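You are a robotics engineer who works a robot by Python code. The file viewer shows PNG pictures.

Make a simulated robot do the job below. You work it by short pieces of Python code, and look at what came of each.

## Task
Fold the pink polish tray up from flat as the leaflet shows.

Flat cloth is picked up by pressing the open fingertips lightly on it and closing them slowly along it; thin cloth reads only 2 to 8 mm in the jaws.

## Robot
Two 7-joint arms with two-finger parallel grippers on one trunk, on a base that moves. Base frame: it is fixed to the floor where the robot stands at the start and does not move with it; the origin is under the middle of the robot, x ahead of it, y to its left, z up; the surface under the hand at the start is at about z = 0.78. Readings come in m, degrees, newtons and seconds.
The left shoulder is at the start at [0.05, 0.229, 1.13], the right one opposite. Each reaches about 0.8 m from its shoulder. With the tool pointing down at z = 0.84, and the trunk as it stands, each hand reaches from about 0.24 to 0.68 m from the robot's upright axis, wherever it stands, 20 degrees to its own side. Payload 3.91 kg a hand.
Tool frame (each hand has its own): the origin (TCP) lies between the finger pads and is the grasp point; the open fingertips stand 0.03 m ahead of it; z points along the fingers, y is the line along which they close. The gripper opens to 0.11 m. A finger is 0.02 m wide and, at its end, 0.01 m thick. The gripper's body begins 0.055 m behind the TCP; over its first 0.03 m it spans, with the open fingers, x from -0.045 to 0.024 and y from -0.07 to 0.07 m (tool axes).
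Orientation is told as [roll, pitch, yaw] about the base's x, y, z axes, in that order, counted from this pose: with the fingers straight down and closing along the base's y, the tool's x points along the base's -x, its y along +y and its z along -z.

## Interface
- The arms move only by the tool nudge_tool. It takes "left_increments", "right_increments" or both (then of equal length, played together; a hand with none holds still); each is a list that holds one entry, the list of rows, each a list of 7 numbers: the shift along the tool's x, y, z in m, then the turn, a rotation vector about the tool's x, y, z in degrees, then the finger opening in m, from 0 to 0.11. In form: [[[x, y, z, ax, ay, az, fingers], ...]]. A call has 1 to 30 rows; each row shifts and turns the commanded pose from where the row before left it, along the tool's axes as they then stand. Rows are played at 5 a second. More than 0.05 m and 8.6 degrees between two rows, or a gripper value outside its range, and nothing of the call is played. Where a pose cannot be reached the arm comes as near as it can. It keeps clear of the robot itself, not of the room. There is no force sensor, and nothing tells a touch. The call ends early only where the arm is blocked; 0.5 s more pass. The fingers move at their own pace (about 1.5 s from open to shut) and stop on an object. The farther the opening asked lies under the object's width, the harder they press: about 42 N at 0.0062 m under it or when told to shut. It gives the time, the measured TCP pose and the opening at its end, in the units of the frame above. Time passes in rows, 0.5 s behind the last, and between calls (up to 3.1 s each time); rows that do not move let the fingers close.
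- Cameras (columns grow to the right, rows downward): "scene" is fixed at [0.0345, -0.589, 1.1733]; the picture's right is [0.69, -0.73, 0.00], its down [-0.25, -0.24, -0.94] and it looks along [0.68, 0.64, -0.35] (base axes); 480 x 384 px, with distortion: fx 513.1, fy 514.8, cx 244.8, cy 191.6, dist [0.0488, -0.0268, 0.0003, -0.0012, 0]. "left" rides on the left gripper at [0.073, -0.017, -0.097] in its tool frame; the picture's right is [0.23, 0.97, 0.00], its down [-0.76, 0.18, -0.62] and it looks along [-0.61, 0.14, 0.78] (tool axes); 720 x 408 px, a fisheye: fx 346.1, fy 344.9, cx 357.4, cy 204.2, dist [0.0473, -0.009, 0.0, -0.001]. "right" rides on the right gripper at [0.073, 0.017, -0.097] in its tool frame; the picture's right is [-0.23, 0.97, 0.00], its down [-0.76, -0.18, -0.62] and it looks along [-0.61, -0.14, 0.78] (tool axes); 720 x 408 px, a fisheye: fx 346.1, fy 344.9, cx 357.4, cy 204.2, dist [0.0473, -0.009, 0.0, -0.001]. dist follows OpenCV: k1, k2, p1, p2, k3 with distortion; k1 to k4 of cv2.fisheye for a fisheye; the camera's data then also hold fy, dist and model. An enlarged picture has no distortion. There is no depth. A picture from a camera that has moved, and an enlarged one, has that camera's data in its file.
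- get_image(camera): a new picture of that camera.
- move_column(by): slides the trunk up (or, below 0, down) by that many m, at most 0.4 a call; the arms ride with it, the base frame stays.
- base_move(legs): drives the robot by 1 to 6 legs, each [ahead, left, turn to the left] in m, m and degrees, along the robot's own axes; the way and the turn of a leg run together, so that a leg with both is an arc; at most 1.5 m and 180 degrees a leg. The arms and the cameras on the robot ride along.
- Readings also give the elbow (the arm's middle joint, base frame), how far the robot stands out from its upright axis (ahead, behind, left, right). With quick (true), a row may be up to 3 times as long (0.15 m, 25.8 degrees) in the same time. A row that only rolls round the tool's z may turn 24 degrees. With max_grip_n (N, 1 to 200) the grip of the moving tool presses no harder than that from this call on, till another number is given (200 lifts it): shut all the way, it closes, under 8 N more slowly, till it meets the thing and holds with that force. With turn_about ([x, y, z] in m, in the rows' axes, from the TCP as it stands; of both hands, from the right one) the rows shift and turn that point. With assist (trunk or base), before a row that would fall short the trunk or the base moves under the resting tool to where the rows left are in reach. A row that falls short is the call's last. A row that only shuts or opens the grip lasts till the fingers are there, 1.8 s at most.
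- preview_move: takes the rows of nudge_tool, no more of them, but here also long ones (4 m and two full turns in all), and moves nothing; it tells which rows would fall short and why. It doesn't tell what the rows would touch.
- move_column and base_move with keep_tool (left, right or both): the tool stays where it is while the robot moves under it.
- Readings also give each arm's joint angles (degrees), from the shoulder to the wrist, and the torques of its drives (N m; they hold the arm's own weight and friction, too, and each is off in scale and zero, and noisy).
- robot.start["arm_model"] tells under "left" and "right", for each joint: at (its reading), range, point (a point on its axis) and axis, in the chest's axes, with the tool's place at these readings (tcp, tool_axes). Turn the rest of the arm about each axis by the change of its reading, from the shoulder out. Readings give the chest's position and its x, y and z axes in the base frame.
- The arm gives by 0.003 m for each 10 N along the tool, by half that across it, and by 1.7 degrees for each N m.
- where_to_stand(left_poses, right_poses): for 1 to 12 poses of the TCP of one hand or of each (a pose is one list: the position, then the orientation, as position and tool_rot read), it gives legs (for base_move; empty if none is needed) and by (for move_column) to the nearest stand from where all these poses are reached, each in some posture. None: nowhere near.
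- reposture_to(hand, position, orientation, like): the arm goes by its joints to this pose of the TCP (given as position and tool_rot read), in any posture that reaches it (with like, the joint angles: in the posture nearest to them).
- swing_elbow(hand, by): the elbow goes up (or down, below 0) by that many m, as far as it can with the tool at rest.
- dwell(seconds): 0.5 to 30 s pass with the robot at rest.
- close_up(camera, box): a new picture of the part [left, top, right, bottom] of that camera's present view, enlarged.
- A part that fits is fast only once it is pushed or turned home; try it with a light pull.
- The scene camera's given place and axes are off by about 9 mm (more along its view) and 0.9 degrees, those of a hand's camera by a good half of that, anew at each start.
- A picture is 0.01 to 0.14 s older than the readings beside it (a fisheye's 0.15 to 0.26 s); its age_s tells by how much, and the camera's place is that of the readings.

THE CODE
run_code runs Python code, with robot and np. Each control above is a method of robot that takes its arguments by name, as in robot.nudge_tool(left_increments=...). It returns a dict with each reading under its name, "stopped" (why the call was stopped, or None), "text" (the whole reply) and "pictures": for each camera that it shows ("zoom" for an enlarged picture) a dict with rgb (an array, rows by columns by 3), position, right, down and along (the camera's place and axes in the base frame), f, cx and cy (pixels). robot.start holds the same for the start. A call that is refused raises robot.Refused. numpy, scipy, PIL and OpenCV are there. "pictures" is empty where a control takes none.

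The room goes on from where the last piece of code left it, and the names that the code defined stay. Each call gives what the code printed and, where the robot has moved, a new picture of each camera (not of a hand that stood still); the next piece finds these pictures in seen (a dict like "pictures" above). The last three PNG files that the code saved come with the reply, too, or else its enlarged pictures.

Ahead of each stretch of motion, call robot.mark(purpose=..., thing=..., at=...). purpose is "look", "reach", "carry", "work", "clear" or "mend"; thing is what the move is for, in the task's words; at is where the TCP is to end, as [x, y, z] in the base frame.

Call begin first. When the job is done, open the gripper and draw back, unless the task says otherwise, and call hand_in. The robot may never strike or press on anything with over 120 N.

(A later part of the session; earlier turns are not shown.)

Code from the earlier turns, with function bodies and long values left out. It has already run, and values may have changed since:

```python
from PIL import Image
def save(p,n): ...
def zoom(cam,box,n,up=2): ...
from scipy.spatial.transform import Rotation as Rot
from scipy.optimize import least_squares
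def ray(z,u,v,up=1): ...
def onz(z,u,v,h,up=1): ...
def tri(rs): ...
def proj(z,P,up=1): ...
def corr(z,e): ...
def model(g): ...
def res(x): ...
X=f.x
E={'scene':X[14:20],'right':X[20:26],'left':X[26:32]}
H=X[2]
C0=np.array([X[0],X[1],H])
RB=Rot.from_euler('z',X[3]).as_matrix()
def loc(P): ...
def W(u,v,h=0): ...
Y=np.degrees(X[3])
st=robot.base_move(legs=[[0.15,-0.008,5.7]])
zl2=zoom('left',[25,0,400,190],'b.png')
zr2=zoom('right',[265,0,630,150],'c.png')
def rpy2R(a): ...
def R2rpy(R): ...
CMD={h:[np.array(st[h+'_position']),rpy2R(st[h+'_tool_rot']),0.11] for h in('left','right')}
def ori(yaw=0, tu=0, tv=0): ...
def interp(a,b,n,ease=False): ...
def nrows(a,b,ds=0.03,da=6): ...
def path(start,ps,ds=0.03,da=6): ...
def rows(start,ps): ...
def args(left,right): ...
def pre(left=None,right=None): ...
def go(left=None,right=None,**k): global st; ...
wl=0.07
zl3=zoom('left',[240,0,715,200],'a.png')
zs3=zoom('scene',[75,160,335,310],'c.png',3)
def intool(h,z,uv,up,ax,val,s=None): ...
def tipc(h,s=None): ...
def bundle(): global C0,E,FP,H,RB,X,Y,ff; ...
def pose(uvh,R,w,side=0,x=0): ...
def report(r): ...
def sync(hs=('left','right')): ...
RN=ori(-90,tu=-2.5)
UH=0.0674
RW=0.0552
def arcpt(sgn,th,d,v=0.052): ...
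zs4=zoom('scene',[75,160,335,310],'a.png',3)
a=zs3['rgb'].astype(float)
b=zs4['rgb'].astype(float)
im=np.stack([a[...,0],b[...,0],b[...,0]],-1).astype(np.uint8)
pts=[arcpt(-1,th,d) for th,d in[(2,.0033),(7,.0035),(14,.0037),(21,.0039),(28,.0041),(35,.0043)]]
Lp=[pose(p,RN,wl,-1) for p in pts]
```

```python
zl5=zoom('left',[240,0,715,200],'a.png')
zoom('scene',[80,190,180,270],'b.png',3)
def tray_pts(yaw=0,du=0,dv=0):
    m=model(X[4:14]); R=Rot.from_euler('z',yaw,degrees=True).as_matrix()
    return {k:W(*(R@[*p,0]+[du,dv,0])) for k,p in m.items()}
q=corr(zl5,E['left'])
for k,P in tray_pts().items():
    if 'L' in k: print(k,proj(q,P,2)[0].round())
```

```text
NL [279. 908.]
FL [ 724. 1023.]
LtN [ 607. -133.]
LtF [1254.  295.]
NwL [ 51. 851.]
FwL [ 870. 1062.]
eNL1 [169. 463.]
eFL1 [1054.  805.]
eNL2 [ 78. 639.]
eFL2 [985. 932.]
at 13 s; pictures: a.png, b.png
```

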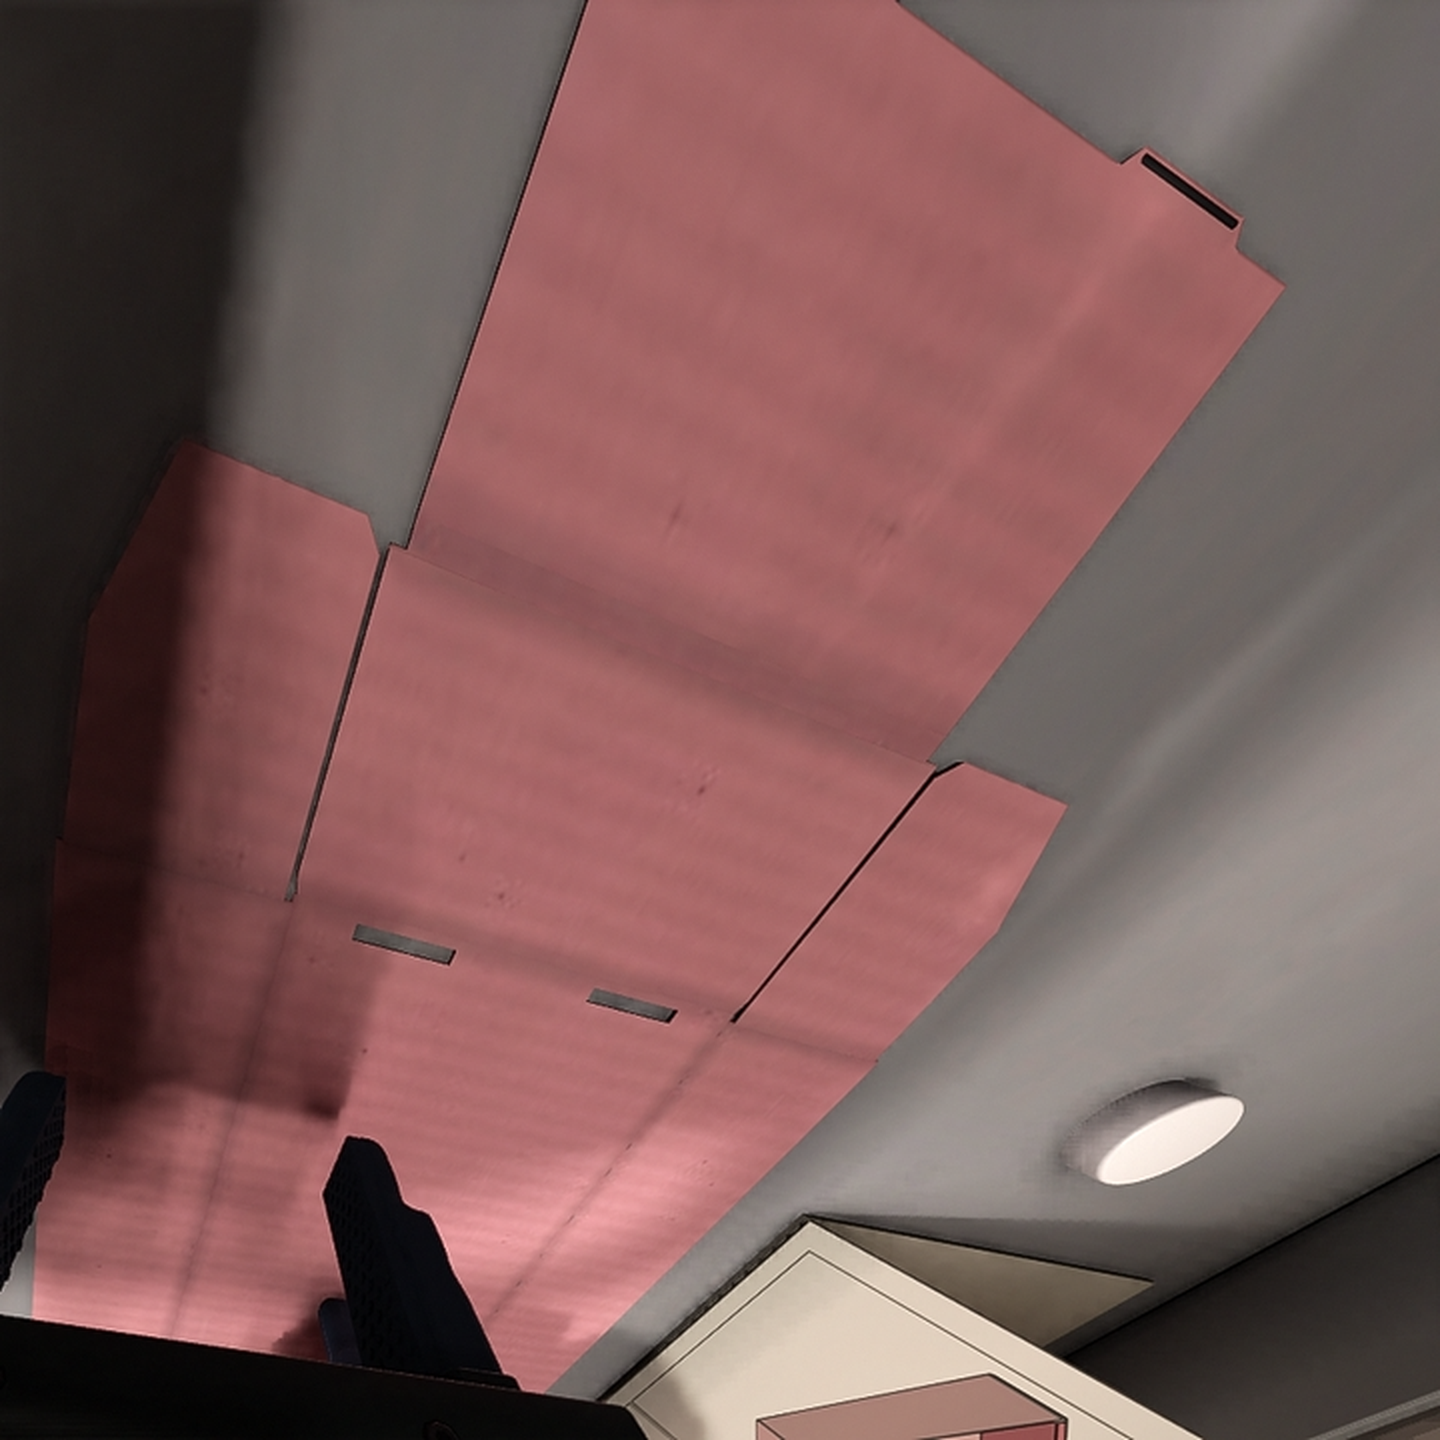

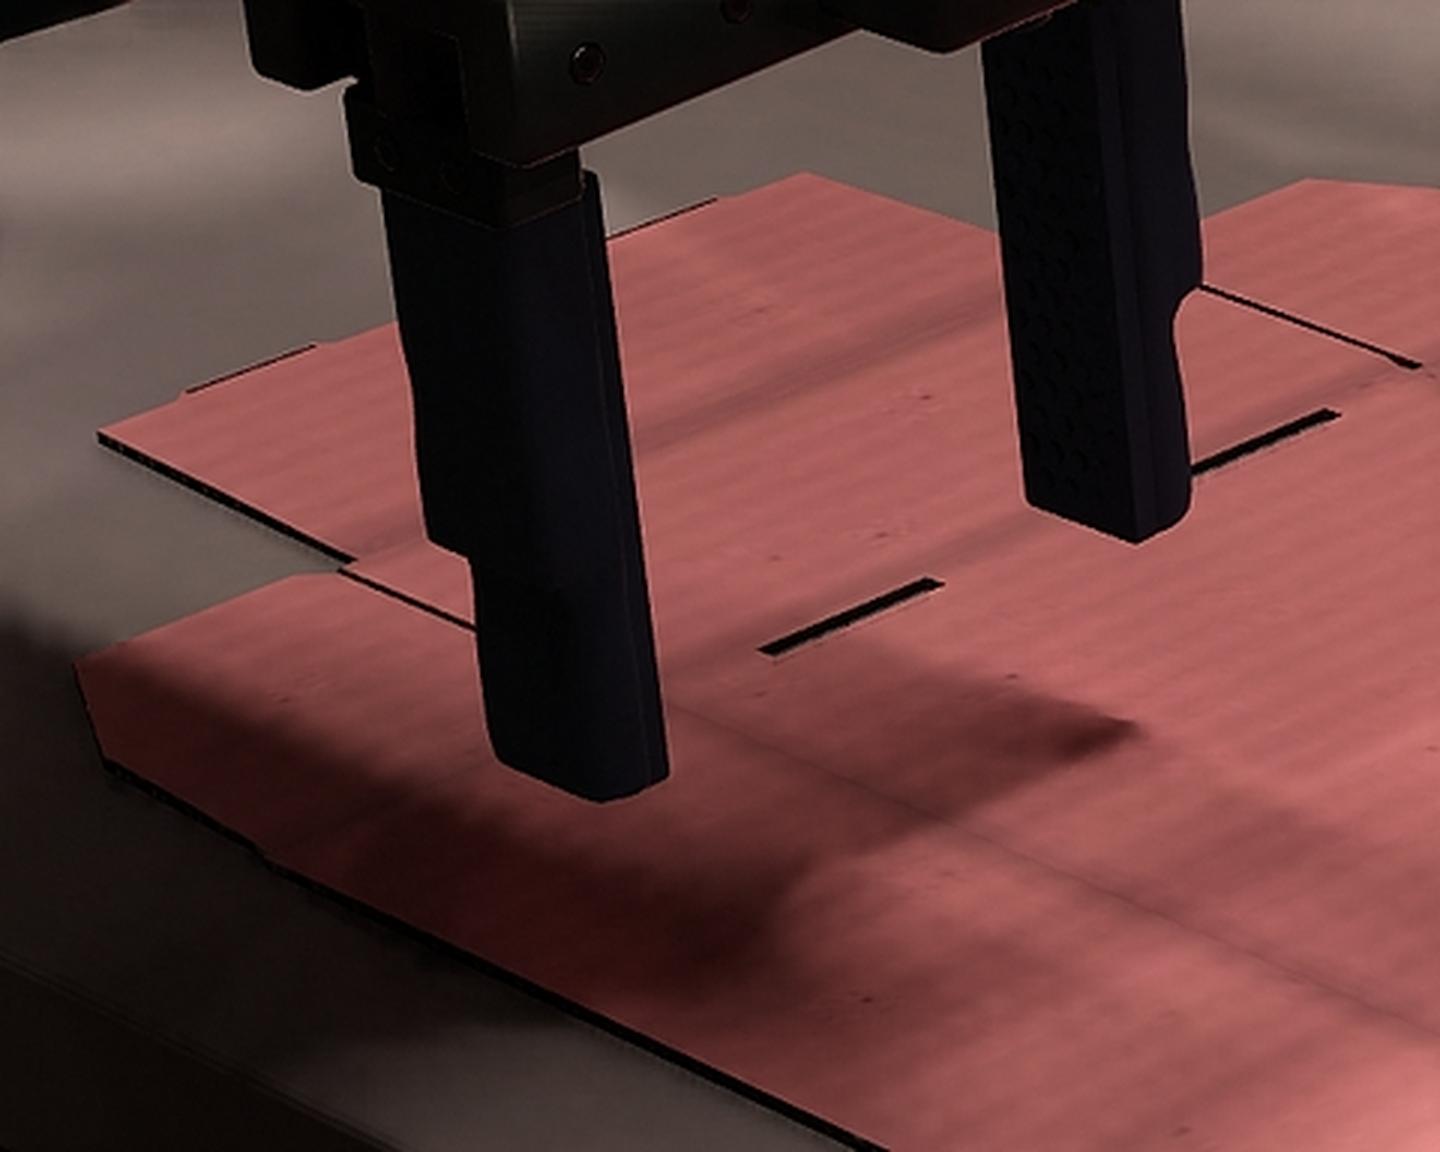

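```python
m=model(X[4:14])
for k,uv in dict(NL=(289,901),FL=(734,1021),LtF=(1286,287),NwL=(56,837),FwL=(879,1061),eNL1=(188,437),eFL1=(1067,805),eFL2=(999,931)).items(): print(k,(loc(onz(q,*uv,H,2))[:2]-m[k])*1000)
du=0.0022
sh=lambda p:(p[0]+du,0.047,p[2])
Lp=[pose(sh(p),RN,wl,-1) for p in [(-0.120,0,0.016),(-0.1262,0,0.006),(-0.1262,0,0.0),(-0.1245,0,-0.0018),(-0.1215,0,-0.0018),(-0.1185,0,-0.0018),(-0.1170,0,-0.0012),(-0.1165,0,0.0045)]]
Rp=interp(CMD['right'],pose((0.002,-0.093,-0.014),ori(0),0.11),3)
robot.mark(purpose='mend',thing='near side wall of the tray',at=list(map(float,Lp[-1][0])))
go(Lp,Rp)
zoom('left',[200,60,330,190],'a.png',1); zoom('scene',[85,215,175,287],'b.png',2)
```

```text
NL [1.9661 2.0937]
FL [2.6595 1.1248]
LtF [4.0828 1.7875]
NwL [0.9639 3.0531]
FwL [2.6276 0.8274]
eNL1 [2.684  3.3964]
eFL1 [3.199  0.7489]
eFL2 [3.471  1.0606]
t 14.8 stopped None
left tip- [-0.1191  0.0463  0.0046] tip+ [-0.0479  0.046   0.0073] err mm [-4.  -0.7 -0. ] rot err [-0.2  0.3 -0.2] w 0.0712
   q [77.5, 26.1, -101.6, 116.2, 70.2, -80.1, 3.3] tq [13.21, 1.29, 7.15, -0.26, -1.21, -0.11, 0.03]
right tip- [ 0.0033 -0.1469  0.0002] tip+ [ 0.004  -0.0368  0.0002] err mm [ 1.3  1.1 14.2] rot err [-0.  -0.6 -0.3] w 0.1101
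   q [77.7, 28.7, -98.3, 100.1, -103.8, 78.0, -106.3] tq [1.69, -1.02, -0.71, -0.68, -0.27, -0.69, -0.26]
at 15 s; pictures: scene, left, a.png, b.png
```

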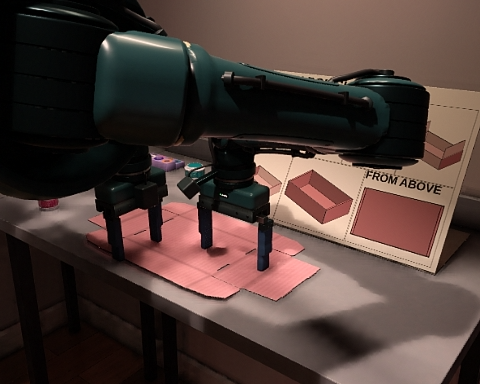

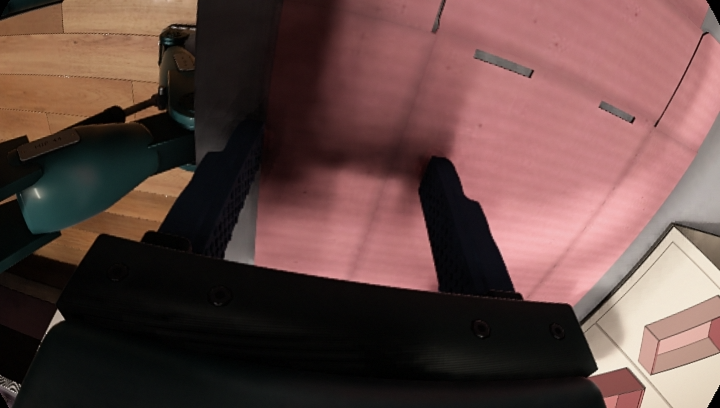

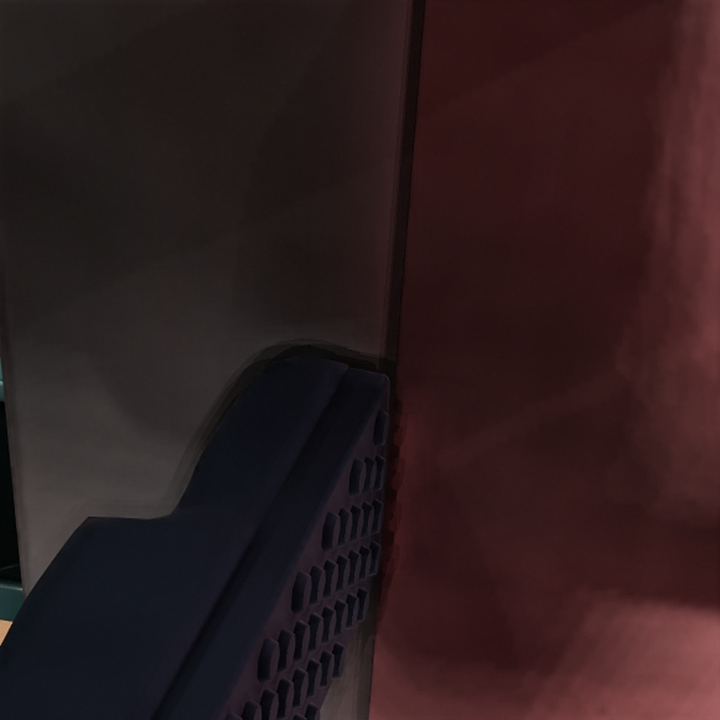

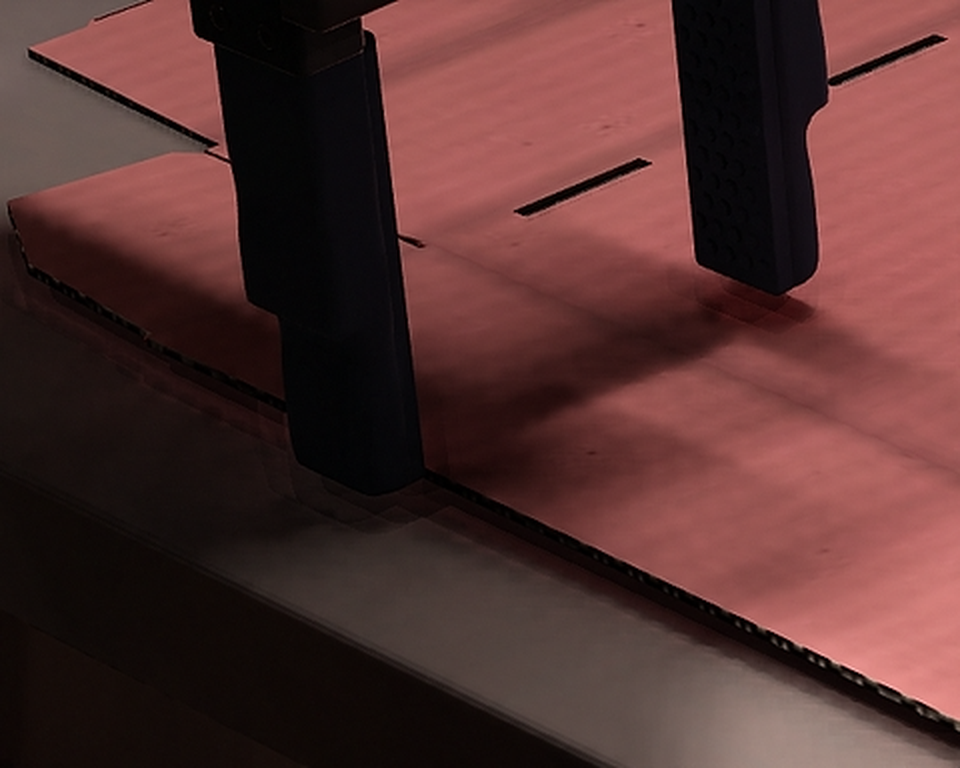

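```python
du=0.0035
pts=[sh(arcpt(-1,th,d)) for th,d in[(18,.0058),(33,.0066),(48,.0072),(62,.009),(76,.012)]]
Lp=[pose(p,RN,wl,-1) for p in pts]
robot.mark(purpose='work',thing='near side wall of the tray',at=list(map(float,Lp[-1][0])))
go(Lp)
zoom('scene',[75,160,335,310],'b.png',2)
```

```text
t 16.8 stopped None
left tip- [-0.0726  0.0463  0.0395] tip+ [-0.0027  0.0463  0.0428] err mm [ 1.6 -0.6 -0.8] rot err [-0.1 -0.2 -0. ] w 0.07
   q [81.4, 26.1, -97.2, 110.6, 76.2, -82.3, -3.6] tq [11.49, -0.43, 6.04, 0.72, -0.07, -0.01, -0.05]
right tip- [ 0.0033 -0.1468  0.0002] tip+ [ 0.0041 -0.0367  0.0002] err mm [ 1.4  1.2 14.2] rot err [-0.  -0.5 -0.4] w 0.1101
   q [77.7, 28.7, -98.3, 100.1, -103.7, 78.0, -106.2] tq [2.06, -0.61, -1.1, -0.54, -0.31, -0.73, -0.32]
at 17 s; pictures: scene, left, b.png
```

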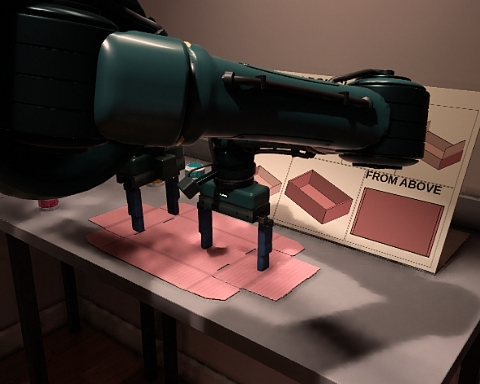

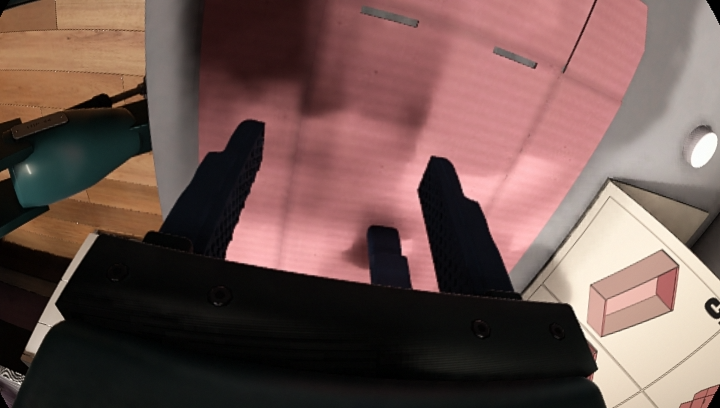

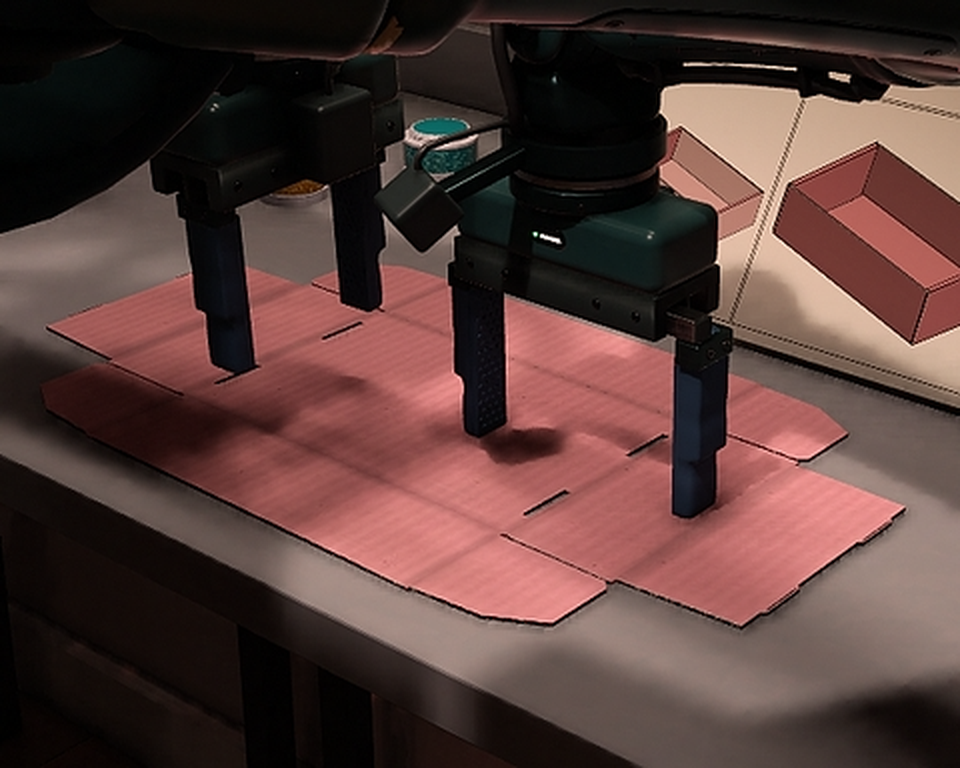

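```python
du=0.0032
pts=[(-0.100,0.047,0.030),(-0.120,0.047,0.015),(-0.1248,0.047,0.004),(-0.124,0.047,-0.0022),(-0.119,0.047,-0.0022),(-0.1145,0.047,-0.0018)]+[sh(arcpt(-1,th,d)) for th,d in[(16,.0058),(36,.0064),(56,.008),(76,.012)]]
Lp=[pose(p,RN,wl,-1) for p in pts]
robot.mark(purpose='mend',thing='near side wall of the tray',at=list(map(float,Lp[-1][0])))
go(Lp)
zoom('scene',[75,160,335,310],'b.png',2)
```

```text
t 19.3 stopped None
left tip- [-0.0755  0.047   0.04  ] tip+ [-0.0055  0.0471  0.0433] err mm [-0.9  0.1 -0.3] rot err [-0.1 -0.2  0.1] w 0.07
   q [81.9, 26.1, -98.1, 110.8, 76.5, -81.6, -3.3] tq [11.63, -0.09, 6.08, 0.91, -0.11, -0.04, 0.02]
right tip- [ 0.0035 -0.1463  0.0001] tip+ [ 0.0043 -0.0362  0.0001] err mm [ 1.5  1.7 14.1] rot err [-0.  -0.6 -0.4] w 0.1101
   q [77.6, 28.6, -98.4, 100.0, -103.9, 77.8, -106.2] tq [1.73, -0.56, -0.45, -0.11, -0.22, -0.63, -0.41]
at 19 s; pictures: scene, b.png
```

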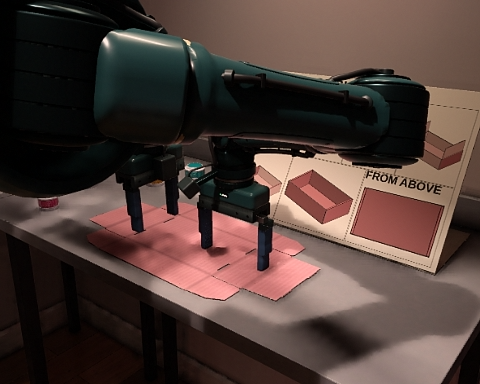

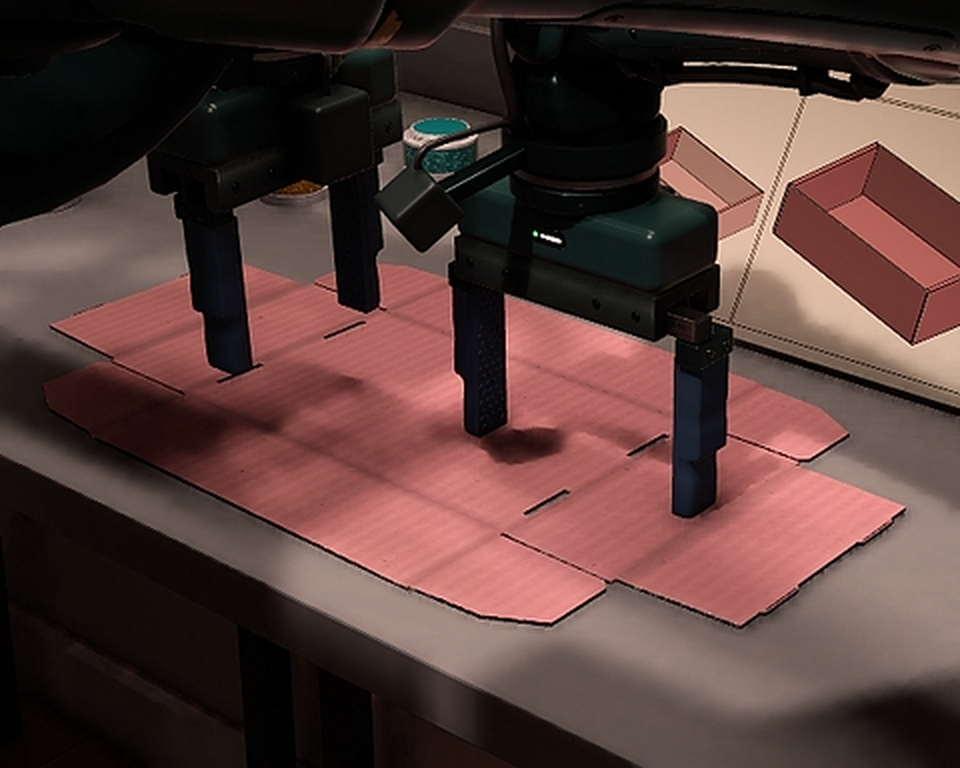

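```python
ql2=corr(zl2,E['left']); qr2=corr(zr2,E['right']); ql3=corr(zl3,E['left'])
print('table edge',[loc(onz(ql2,*uv,H-.0015,2))[:2] for uv in[(0,5),(1439,442)]],[loc(onz(qr2,*uv,H-.0015,2))[:2] for uv in[(0,320),(945,0)]])
print('leaflet',loc(onz(ql3,893,1243,H-.0015,2)),loc(onz(ql2,14,936,H,2)))
DR=-0.056
Rp=[pose((0.003,-0.092,-0.005),ori(0),0.11)]; Rp+=interp(Rp[0],pose((0.003+DR,-0.092,-0.005),ori(0),0.11),7,True)
RT=ori(-90,tu=-25)
ue=-0.1185+DR
Lp=interp(CMD['left'],pose((ue-0.012,0.06,0.012),RT,wl,-1),8,True)
Lp2=Lp+interp(Lp[-1],pose((ue-0.001,0.06,-0.013),RT,wl,-1),2)
r=robot.preview_move(**args(Lp2,Rp)); print(r['text'])
```

```text
table edge [array([-0.1496, -0.1901]), array([-0.1499,  0.2096])] [array([-0.1519, -0.2024]), array([-0.1531,  0.0814])]
leaflet [ 0.16    0.0465 -0.0015] [ 0.162  -0.3789  0.    ]
every row is in reach
at 19 s; pictures: scene
```

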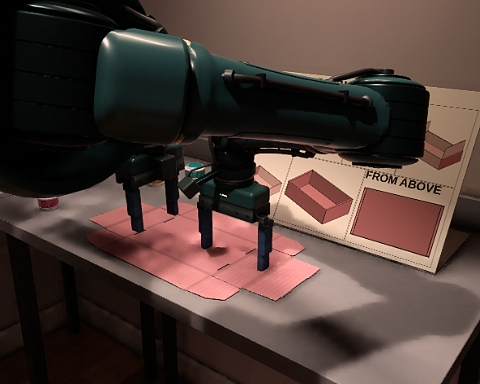

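```python
robot.mark(purpose='carry',thing='pink polish tray blank, to the table edge',at=list(map(float,Rp[-1][0])))
go(Lp,Rp)
zs6=zoom('scene',[30,170,320,340],'b.png',3)
zl6=zoom('left',[200,0,715,200],'a.png')
```

```text
t 22.0 stopped None
left tip- [-0.1862  0.0592  0.0114] tip+ [-0.1227  0.0592  0.0408] err mm [ 0.4 -0.8 -0.7] rot err [-0.1  0.2 -0. ] w 0.07
   q [75.1, 19.4, -113.3, 141.1, 39.1, -99.1, 35.9] tq [9.05, 0.26, 4.45, 2.51, -0.25, -0.39, 0.0]
right tip- [-0.0502 -0.1456 -0.0002] tip+ [-0.0505 -0.0355 -0.0002] err mm [2.2 1.4 4.8] rot err [ 0.  -0.7  0.2] w 0.1101
   q [76.7, 31.4, -99.9, 112.0, -107.8, 78.9, -97.1] tq [4.25, -0.23, 1.3, 2.25, 0.57, -0.02, 0.02]
at 22 s; pictures: scene, right, left, b.png, a.png
```

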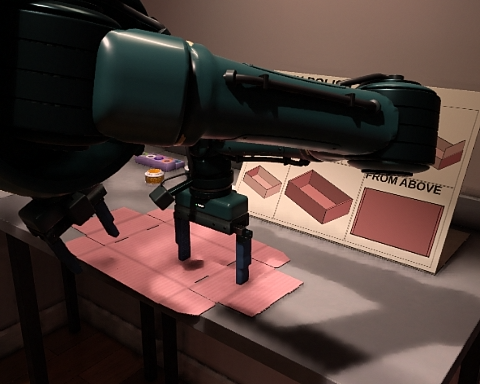

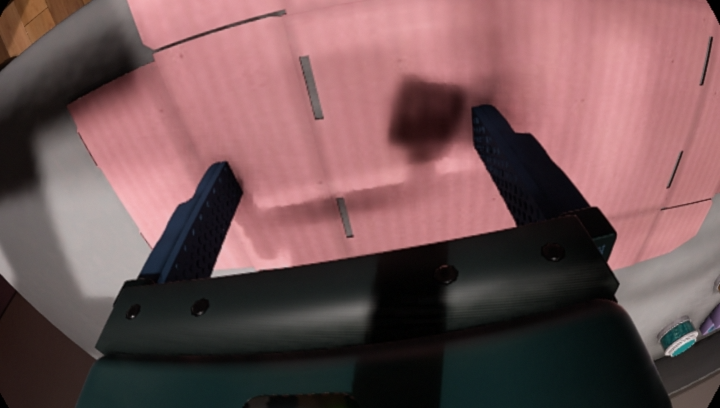

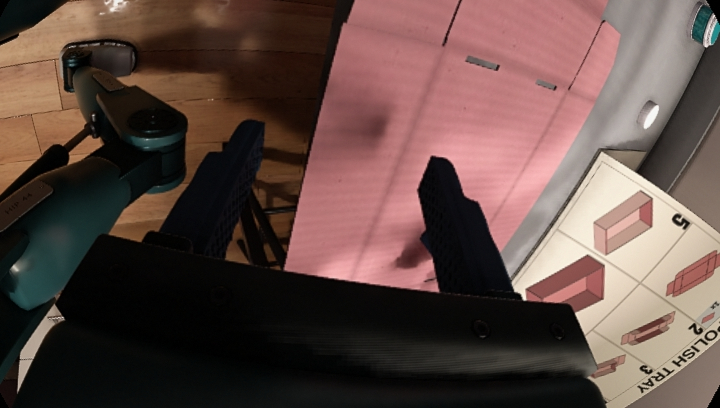

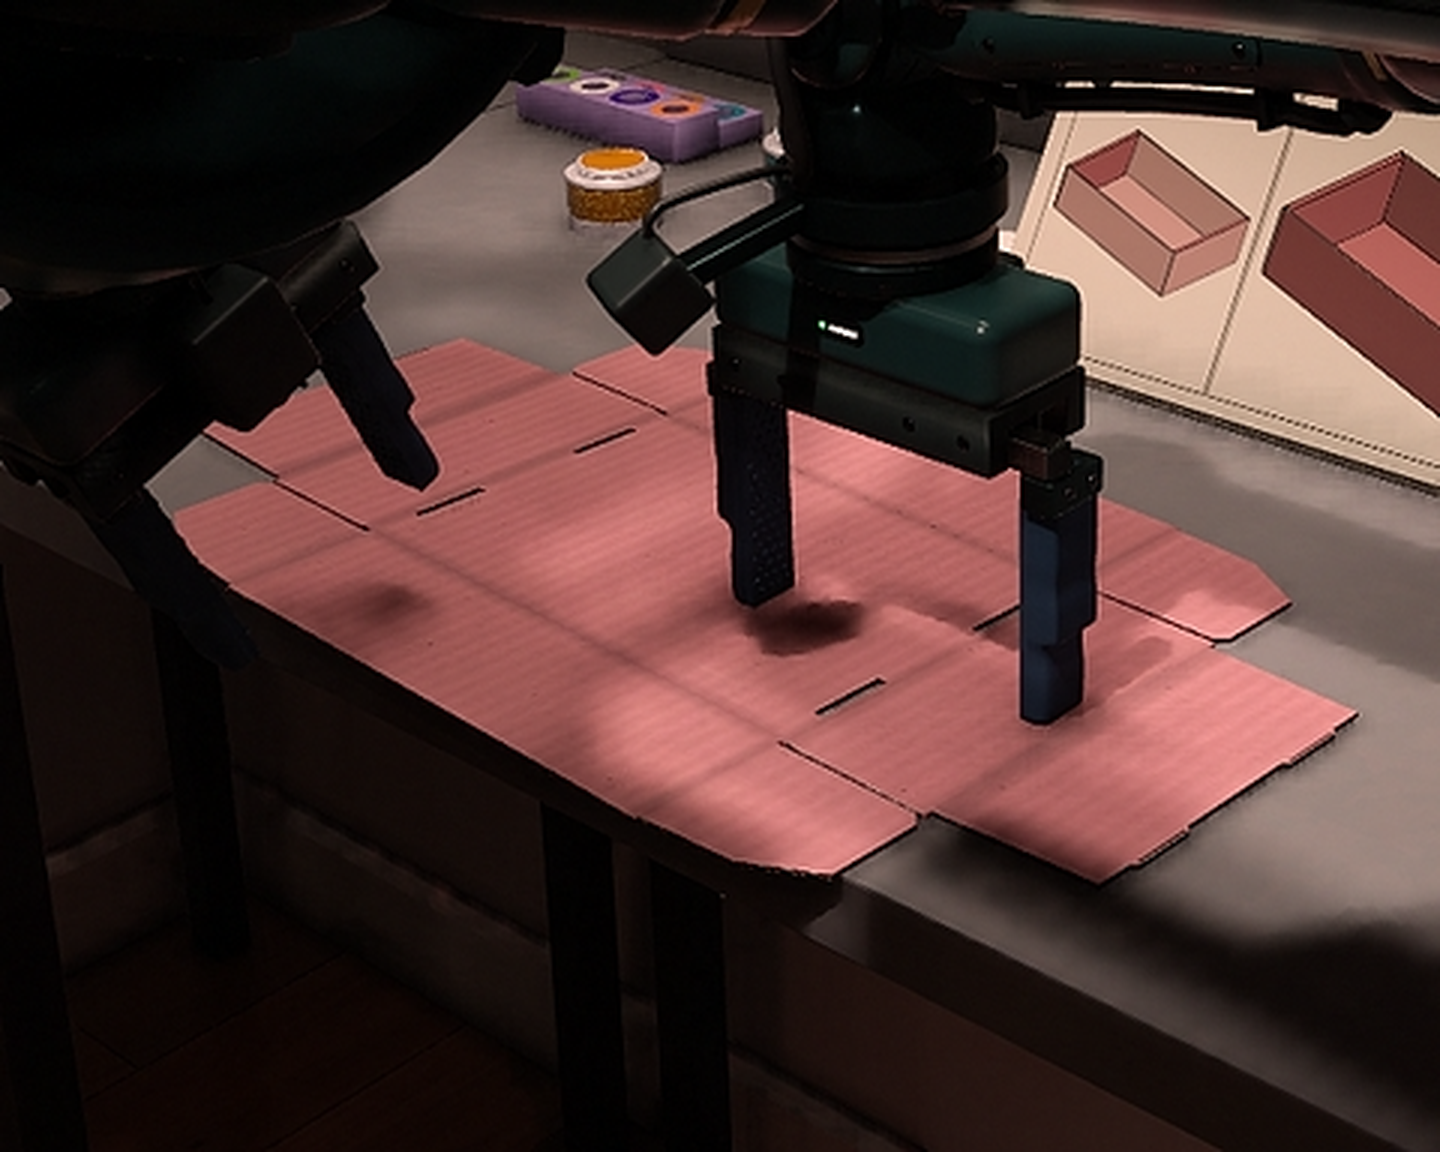

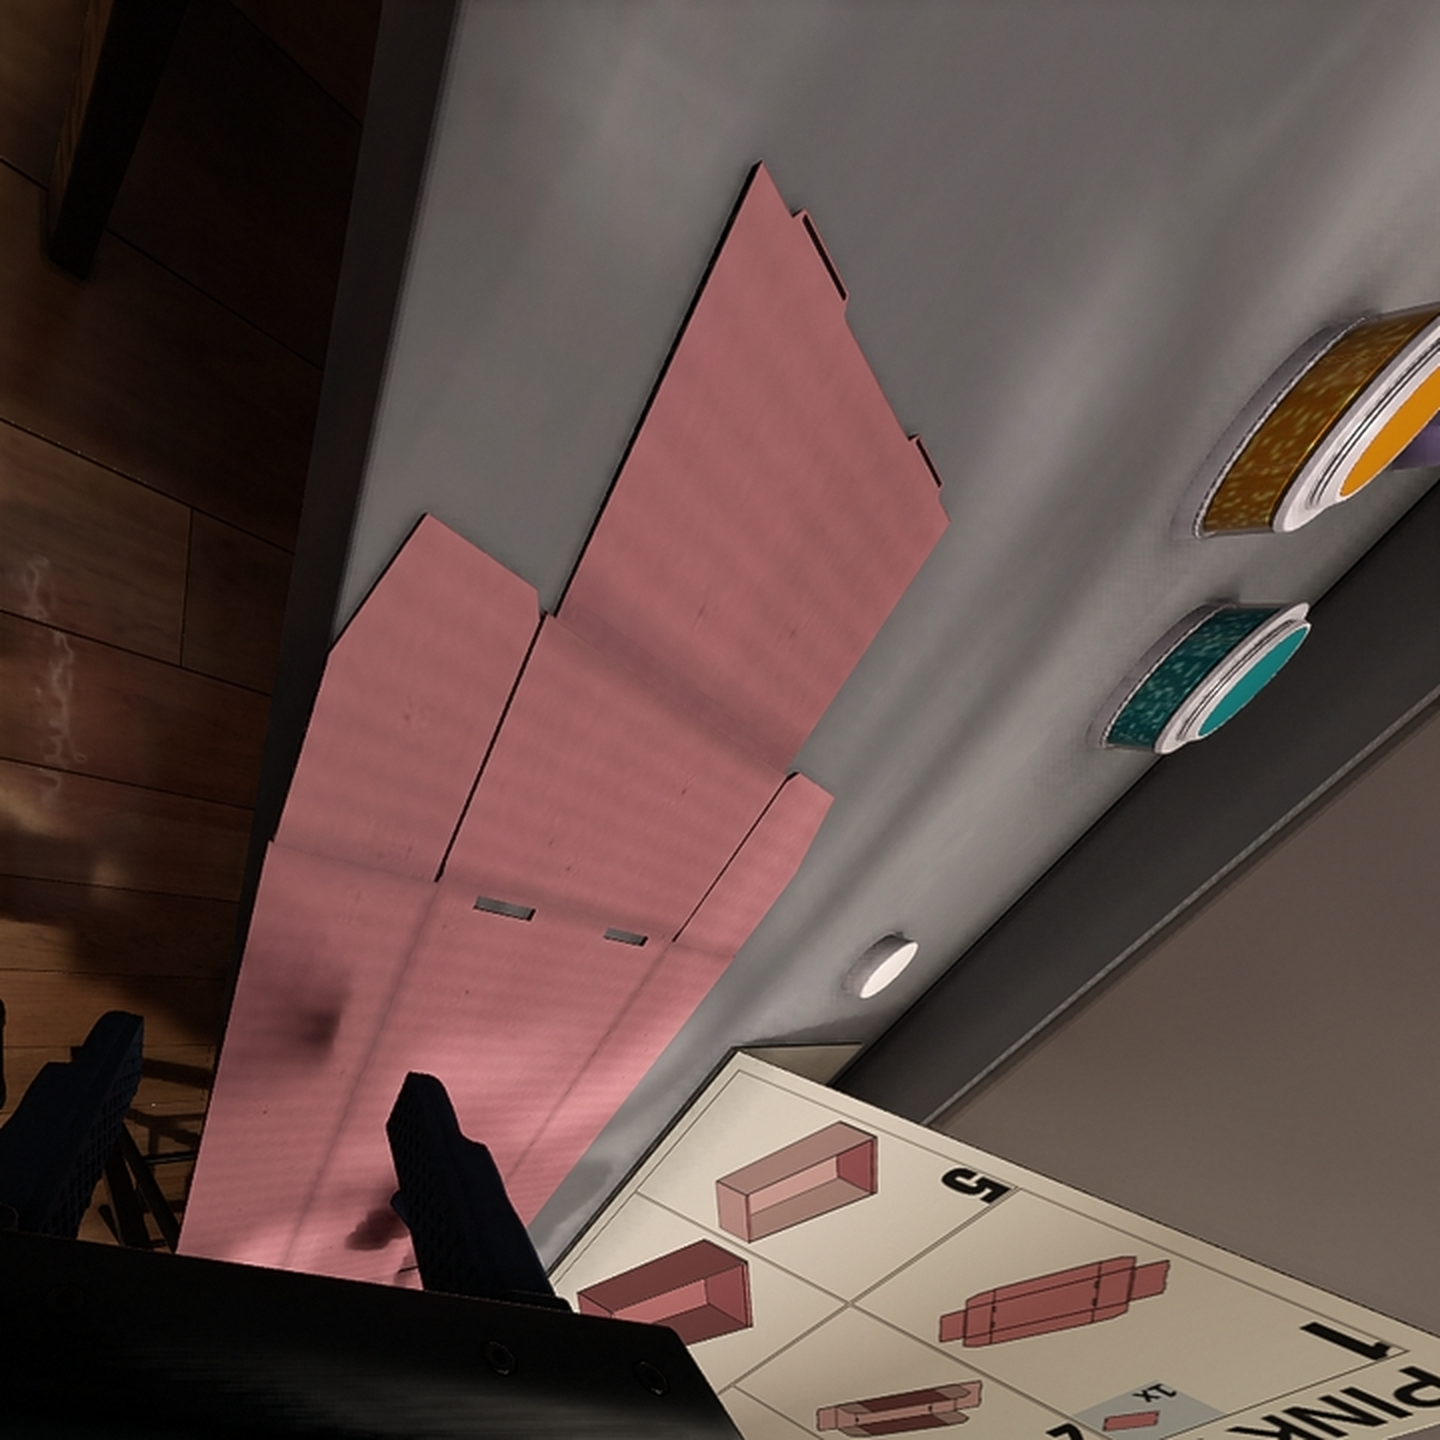

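```python
CT=C0.copy(); RTb=RB.copy()
def tab(P): return RTb.T@(P-CT)
M0=model(X[4:14])
def fitpose(obs,setit=True):
    global C0,RB,Y
    def res(x):
        R=Rot.from_euler('z',x[2]).as_matrix(); r=[]
        for c,z,D,up in obs:
            P=np.array([np.array([x[0],x[1],H])+R@np.array([*M0[k],0]) for k in D])
            r+=list((proj(corr(z,E[c]),P,up)-np.array(list(D.values()))).ravel())
        return np.array(r)
    f=least_squares(res,[C0[0],C0[1],np.radians(Y)],x_scale=0.01,loss='soft_l1',f_scale=3)
    print('pose',f.x[:2],np.degrees(f.x[2]),'table uv',tab(np.array([*f.x[:2],H]))[:2],'res',f.fun.round())
    if setit: C0=np.array([f.x[0],f.x[1],H]); RB=Rot.from_euler('z',f.x[2]).as_matrix(); Y=np.degrees(f.x[2])
fitpose([('scene',zs6,dict(NR=(779,742),NL=(369,528),FL=(667,412),RtN=(1099,880),RtF=(1358,712),LtF=(465,339),eFR1=(1292,603),eFR2=(1258,564)),3),
 ('left',zl6,dict(NL=(438,880),FL=(675,941),LtN=(763,161),LtF=(950,521),eFL1=(834,797),FwL=(734,957)),2)])
print([tab(W(-0.1226,v))[0] for v in(-0.1,0,0.04,0.06)])
report(st)
```

```text
pose [0.531  0.0468] 2.628258684306619 table uv [-0.0393  0.0029] res [ 0. -5.  2. -2.  1. -2. -3.  1. -4. -1.  1. -4. -3. -4. -5. -3.  1. -5. -1. -4. -6.  6. -5.  0. -2. -3.  0. -4.]
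[np.float64(-0.1674945496542171), np.float64(-0.1617300850189995), np.float64(-0.15942429916491244), np.float64(-0.15827140623786898)]
t 22.0 stopped None
left tip- [-0.1499  0.0477  0.0114] tip+ [-0.0865  0.0513  0.0408] err mm [ 0.5 -0.7 -0.7] rot err [-0.1  0.2 -0. ] w 0.07
   q [75.1, 19.4, -113.3, 141.1, 39.1, -99.1, 35.9] tq [9.05, 0.26, 4.45, 2.51, -0.25, -0.39, 0.0]
right tip- [-0.0023 -0.1489 -0.0002] tip+ [-0.009  -0.039  -0.0002] err mm [2.1 1.6 4.8] rot err [ 0.  -0.7  0.2] w 0.1101
   q [76.7, 31.4, -99.9, 112.0, -107.8, 78.9, -97.1] tq [4.25, -0.23, 1.3, 2.25, 0.57, -0.02, 0.02]
at 22 s; pictures: none, as the robot has not moved
```

```python
def shifted(h,d,w=None): c=CMD[h]; return [c[0]+RB@np.array(d,float),c[1],c[2] if w is None else w]
def hook(sgn,th,d,s,tilt,v,w):
    # sgn -1 near wall, +1 far wall; pad point s from the tip rides on the wall's edge
    R=ori(-90,tu=sgn*tilt); t=np.radians(th); a=np.radians(tilt); r=RW-d
    return pose((sgn*(UH+r*np.cos(t)-s*np.sin(a)),v,-0.0007+r*np.sin(t)-s*np.cos(a)),R,w,sgn)
RT=ori(-90,tu=-25)
Lp=[pose(p,RT,wl,-1) for p in[(-0.141,0.045,0.001),(-0.128,0.045,-0.008),(-0.121,0.045,-0.0085)]]
Lp+=[hook(-1,th,d,s,25,0.045,wl) for th,d,s in[(0,.0015,.009),(7,.0035,.009),(15,.004,.0095),(24,.004,.0105),(33,.004,.0115),(42,.0035,.013),(51,.003,.014),(60,.002,.015)]]
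Rp=interp(CMD['right'],shifted('right',(0.002,0.001,-0.008)),2)
robot.mark(purpose='work',thing='near side wall of the tray',at=list(map(float,Lp[-1][0])))
go(Lp,Rp)
zoom('scene',[30,170,320,340],'b.png',2)
```

```text
t 24.5 stopped None
left tip- [-0.0904  0.0442  0.0316] tip+ [-0.0263  0.0439  0.0609] err mm [-2.2 -0.9 -0.2] rot err [ 0.1  0.4 -0.2] w 0.0705
   q [82.7, 24.1, -108.6, 135.0, 46.9, -88.9, 22.7] tq [10.52, 1.0, 5.44, 0.22, -0.89, -0.36, 0.01]
right tip- [-0.0011 -0.1485  0.0003] tip+ [-0.0069 -0.0386  0.0003] err mm [ 1.8  1.  13.3] rot err [ 0.  -0.7 -0.3] w 0.1101
   q [76.7, 31.2, -99.6, 111.5, -107.5, 79.1, -96.9] tq [1.58, -1.09, -0.98, 0.57, 0.12, -0.8, -0.34]
at 25 s; pictures: scene, left, b.png
```

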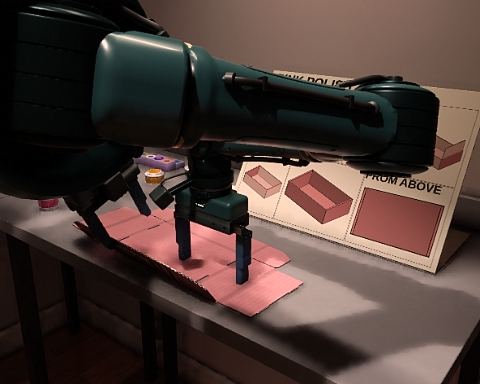

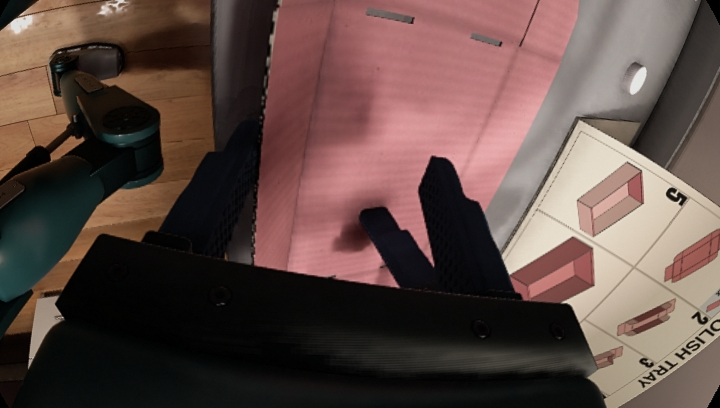

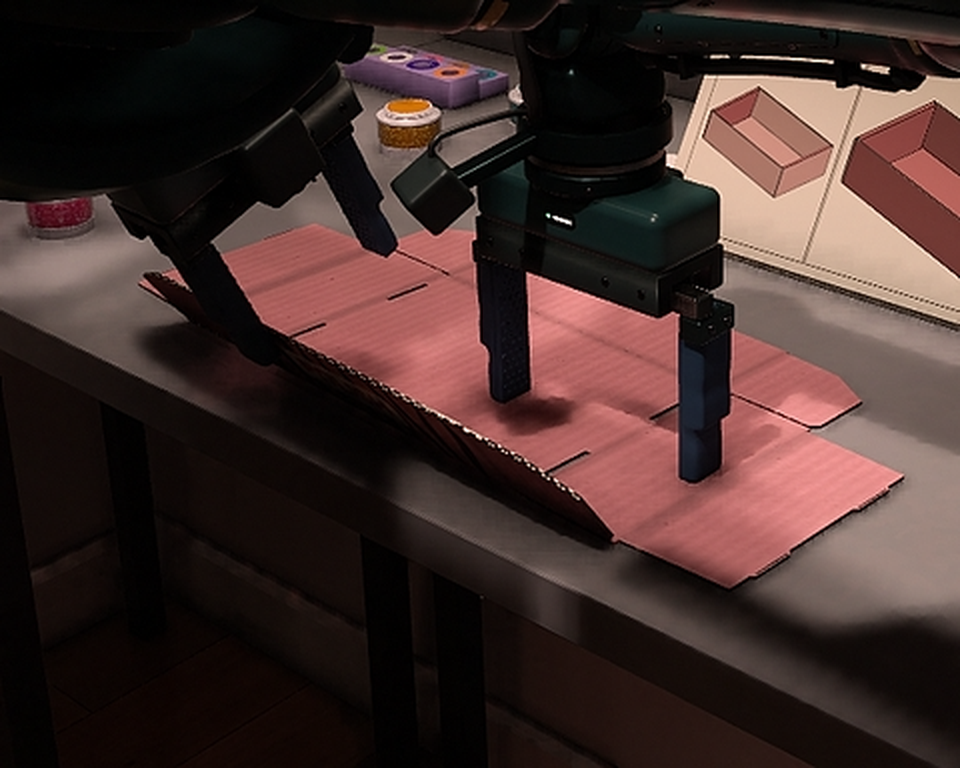

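```python
def tipon(sgn,th,r,tilt,v,w,off=0.0012):
    t=np.radians(th)
    return pose((sgn*(UH+r*np.cos(t)+off*np.sin(t)),v,r*np.sin(t)-off*np.cos(t)),ori(-90,tu=sgn*tilt),w,sgn)
Lp=[tipon(-1,th,r,tl,0.045,wl) for th,r,tl in[(72,.039,23),(84,.040,20),(96,.041,17),(107,.042,14),(117,.042,11),(123,.042,9)]]
robot.mark(purpose='work',thing='near side wall of the tray',at=list(map(float,Lp[-1][0])))
go(Lp)
za=zoom('scene',[30,170,320,340],'b.png',2)
zb=zoom('left',[200,0,715,200],'a.png',1)
```

```text
t 26.2 stopped None
left tip- [-0.0459  0.0445  0.0356] tip+ [0.0237 0.0444 0.0466] err mm [-0.1 -0.3 -0.3] rot err [-0.4  0.  -0.1] w 0.0705
   q [84.8, 26.9, -102.5, 117.8, 69.8, -78.8, 1.0] tq [11.66, 1.12, 6.4, 0.24, -0.71, 0.04, -0.04]
right tip- [-0.001  -0.1484  0.0003] tip+ [-0.0068 -0.0385  0.0003] err mm [ 1.9  1.1 13.3] rot err [ 0.  -0.7 -0.3] w 0.1101
   q [76.7, 31.2, -99.6, 111.6, -107.5, 79.1, -96.8] tq [1.04, -1.29, -1.16, 0.3, 0.03, -0.86, -0.39]
at 26 s; pictures: scene, left, b.png, a.png
```

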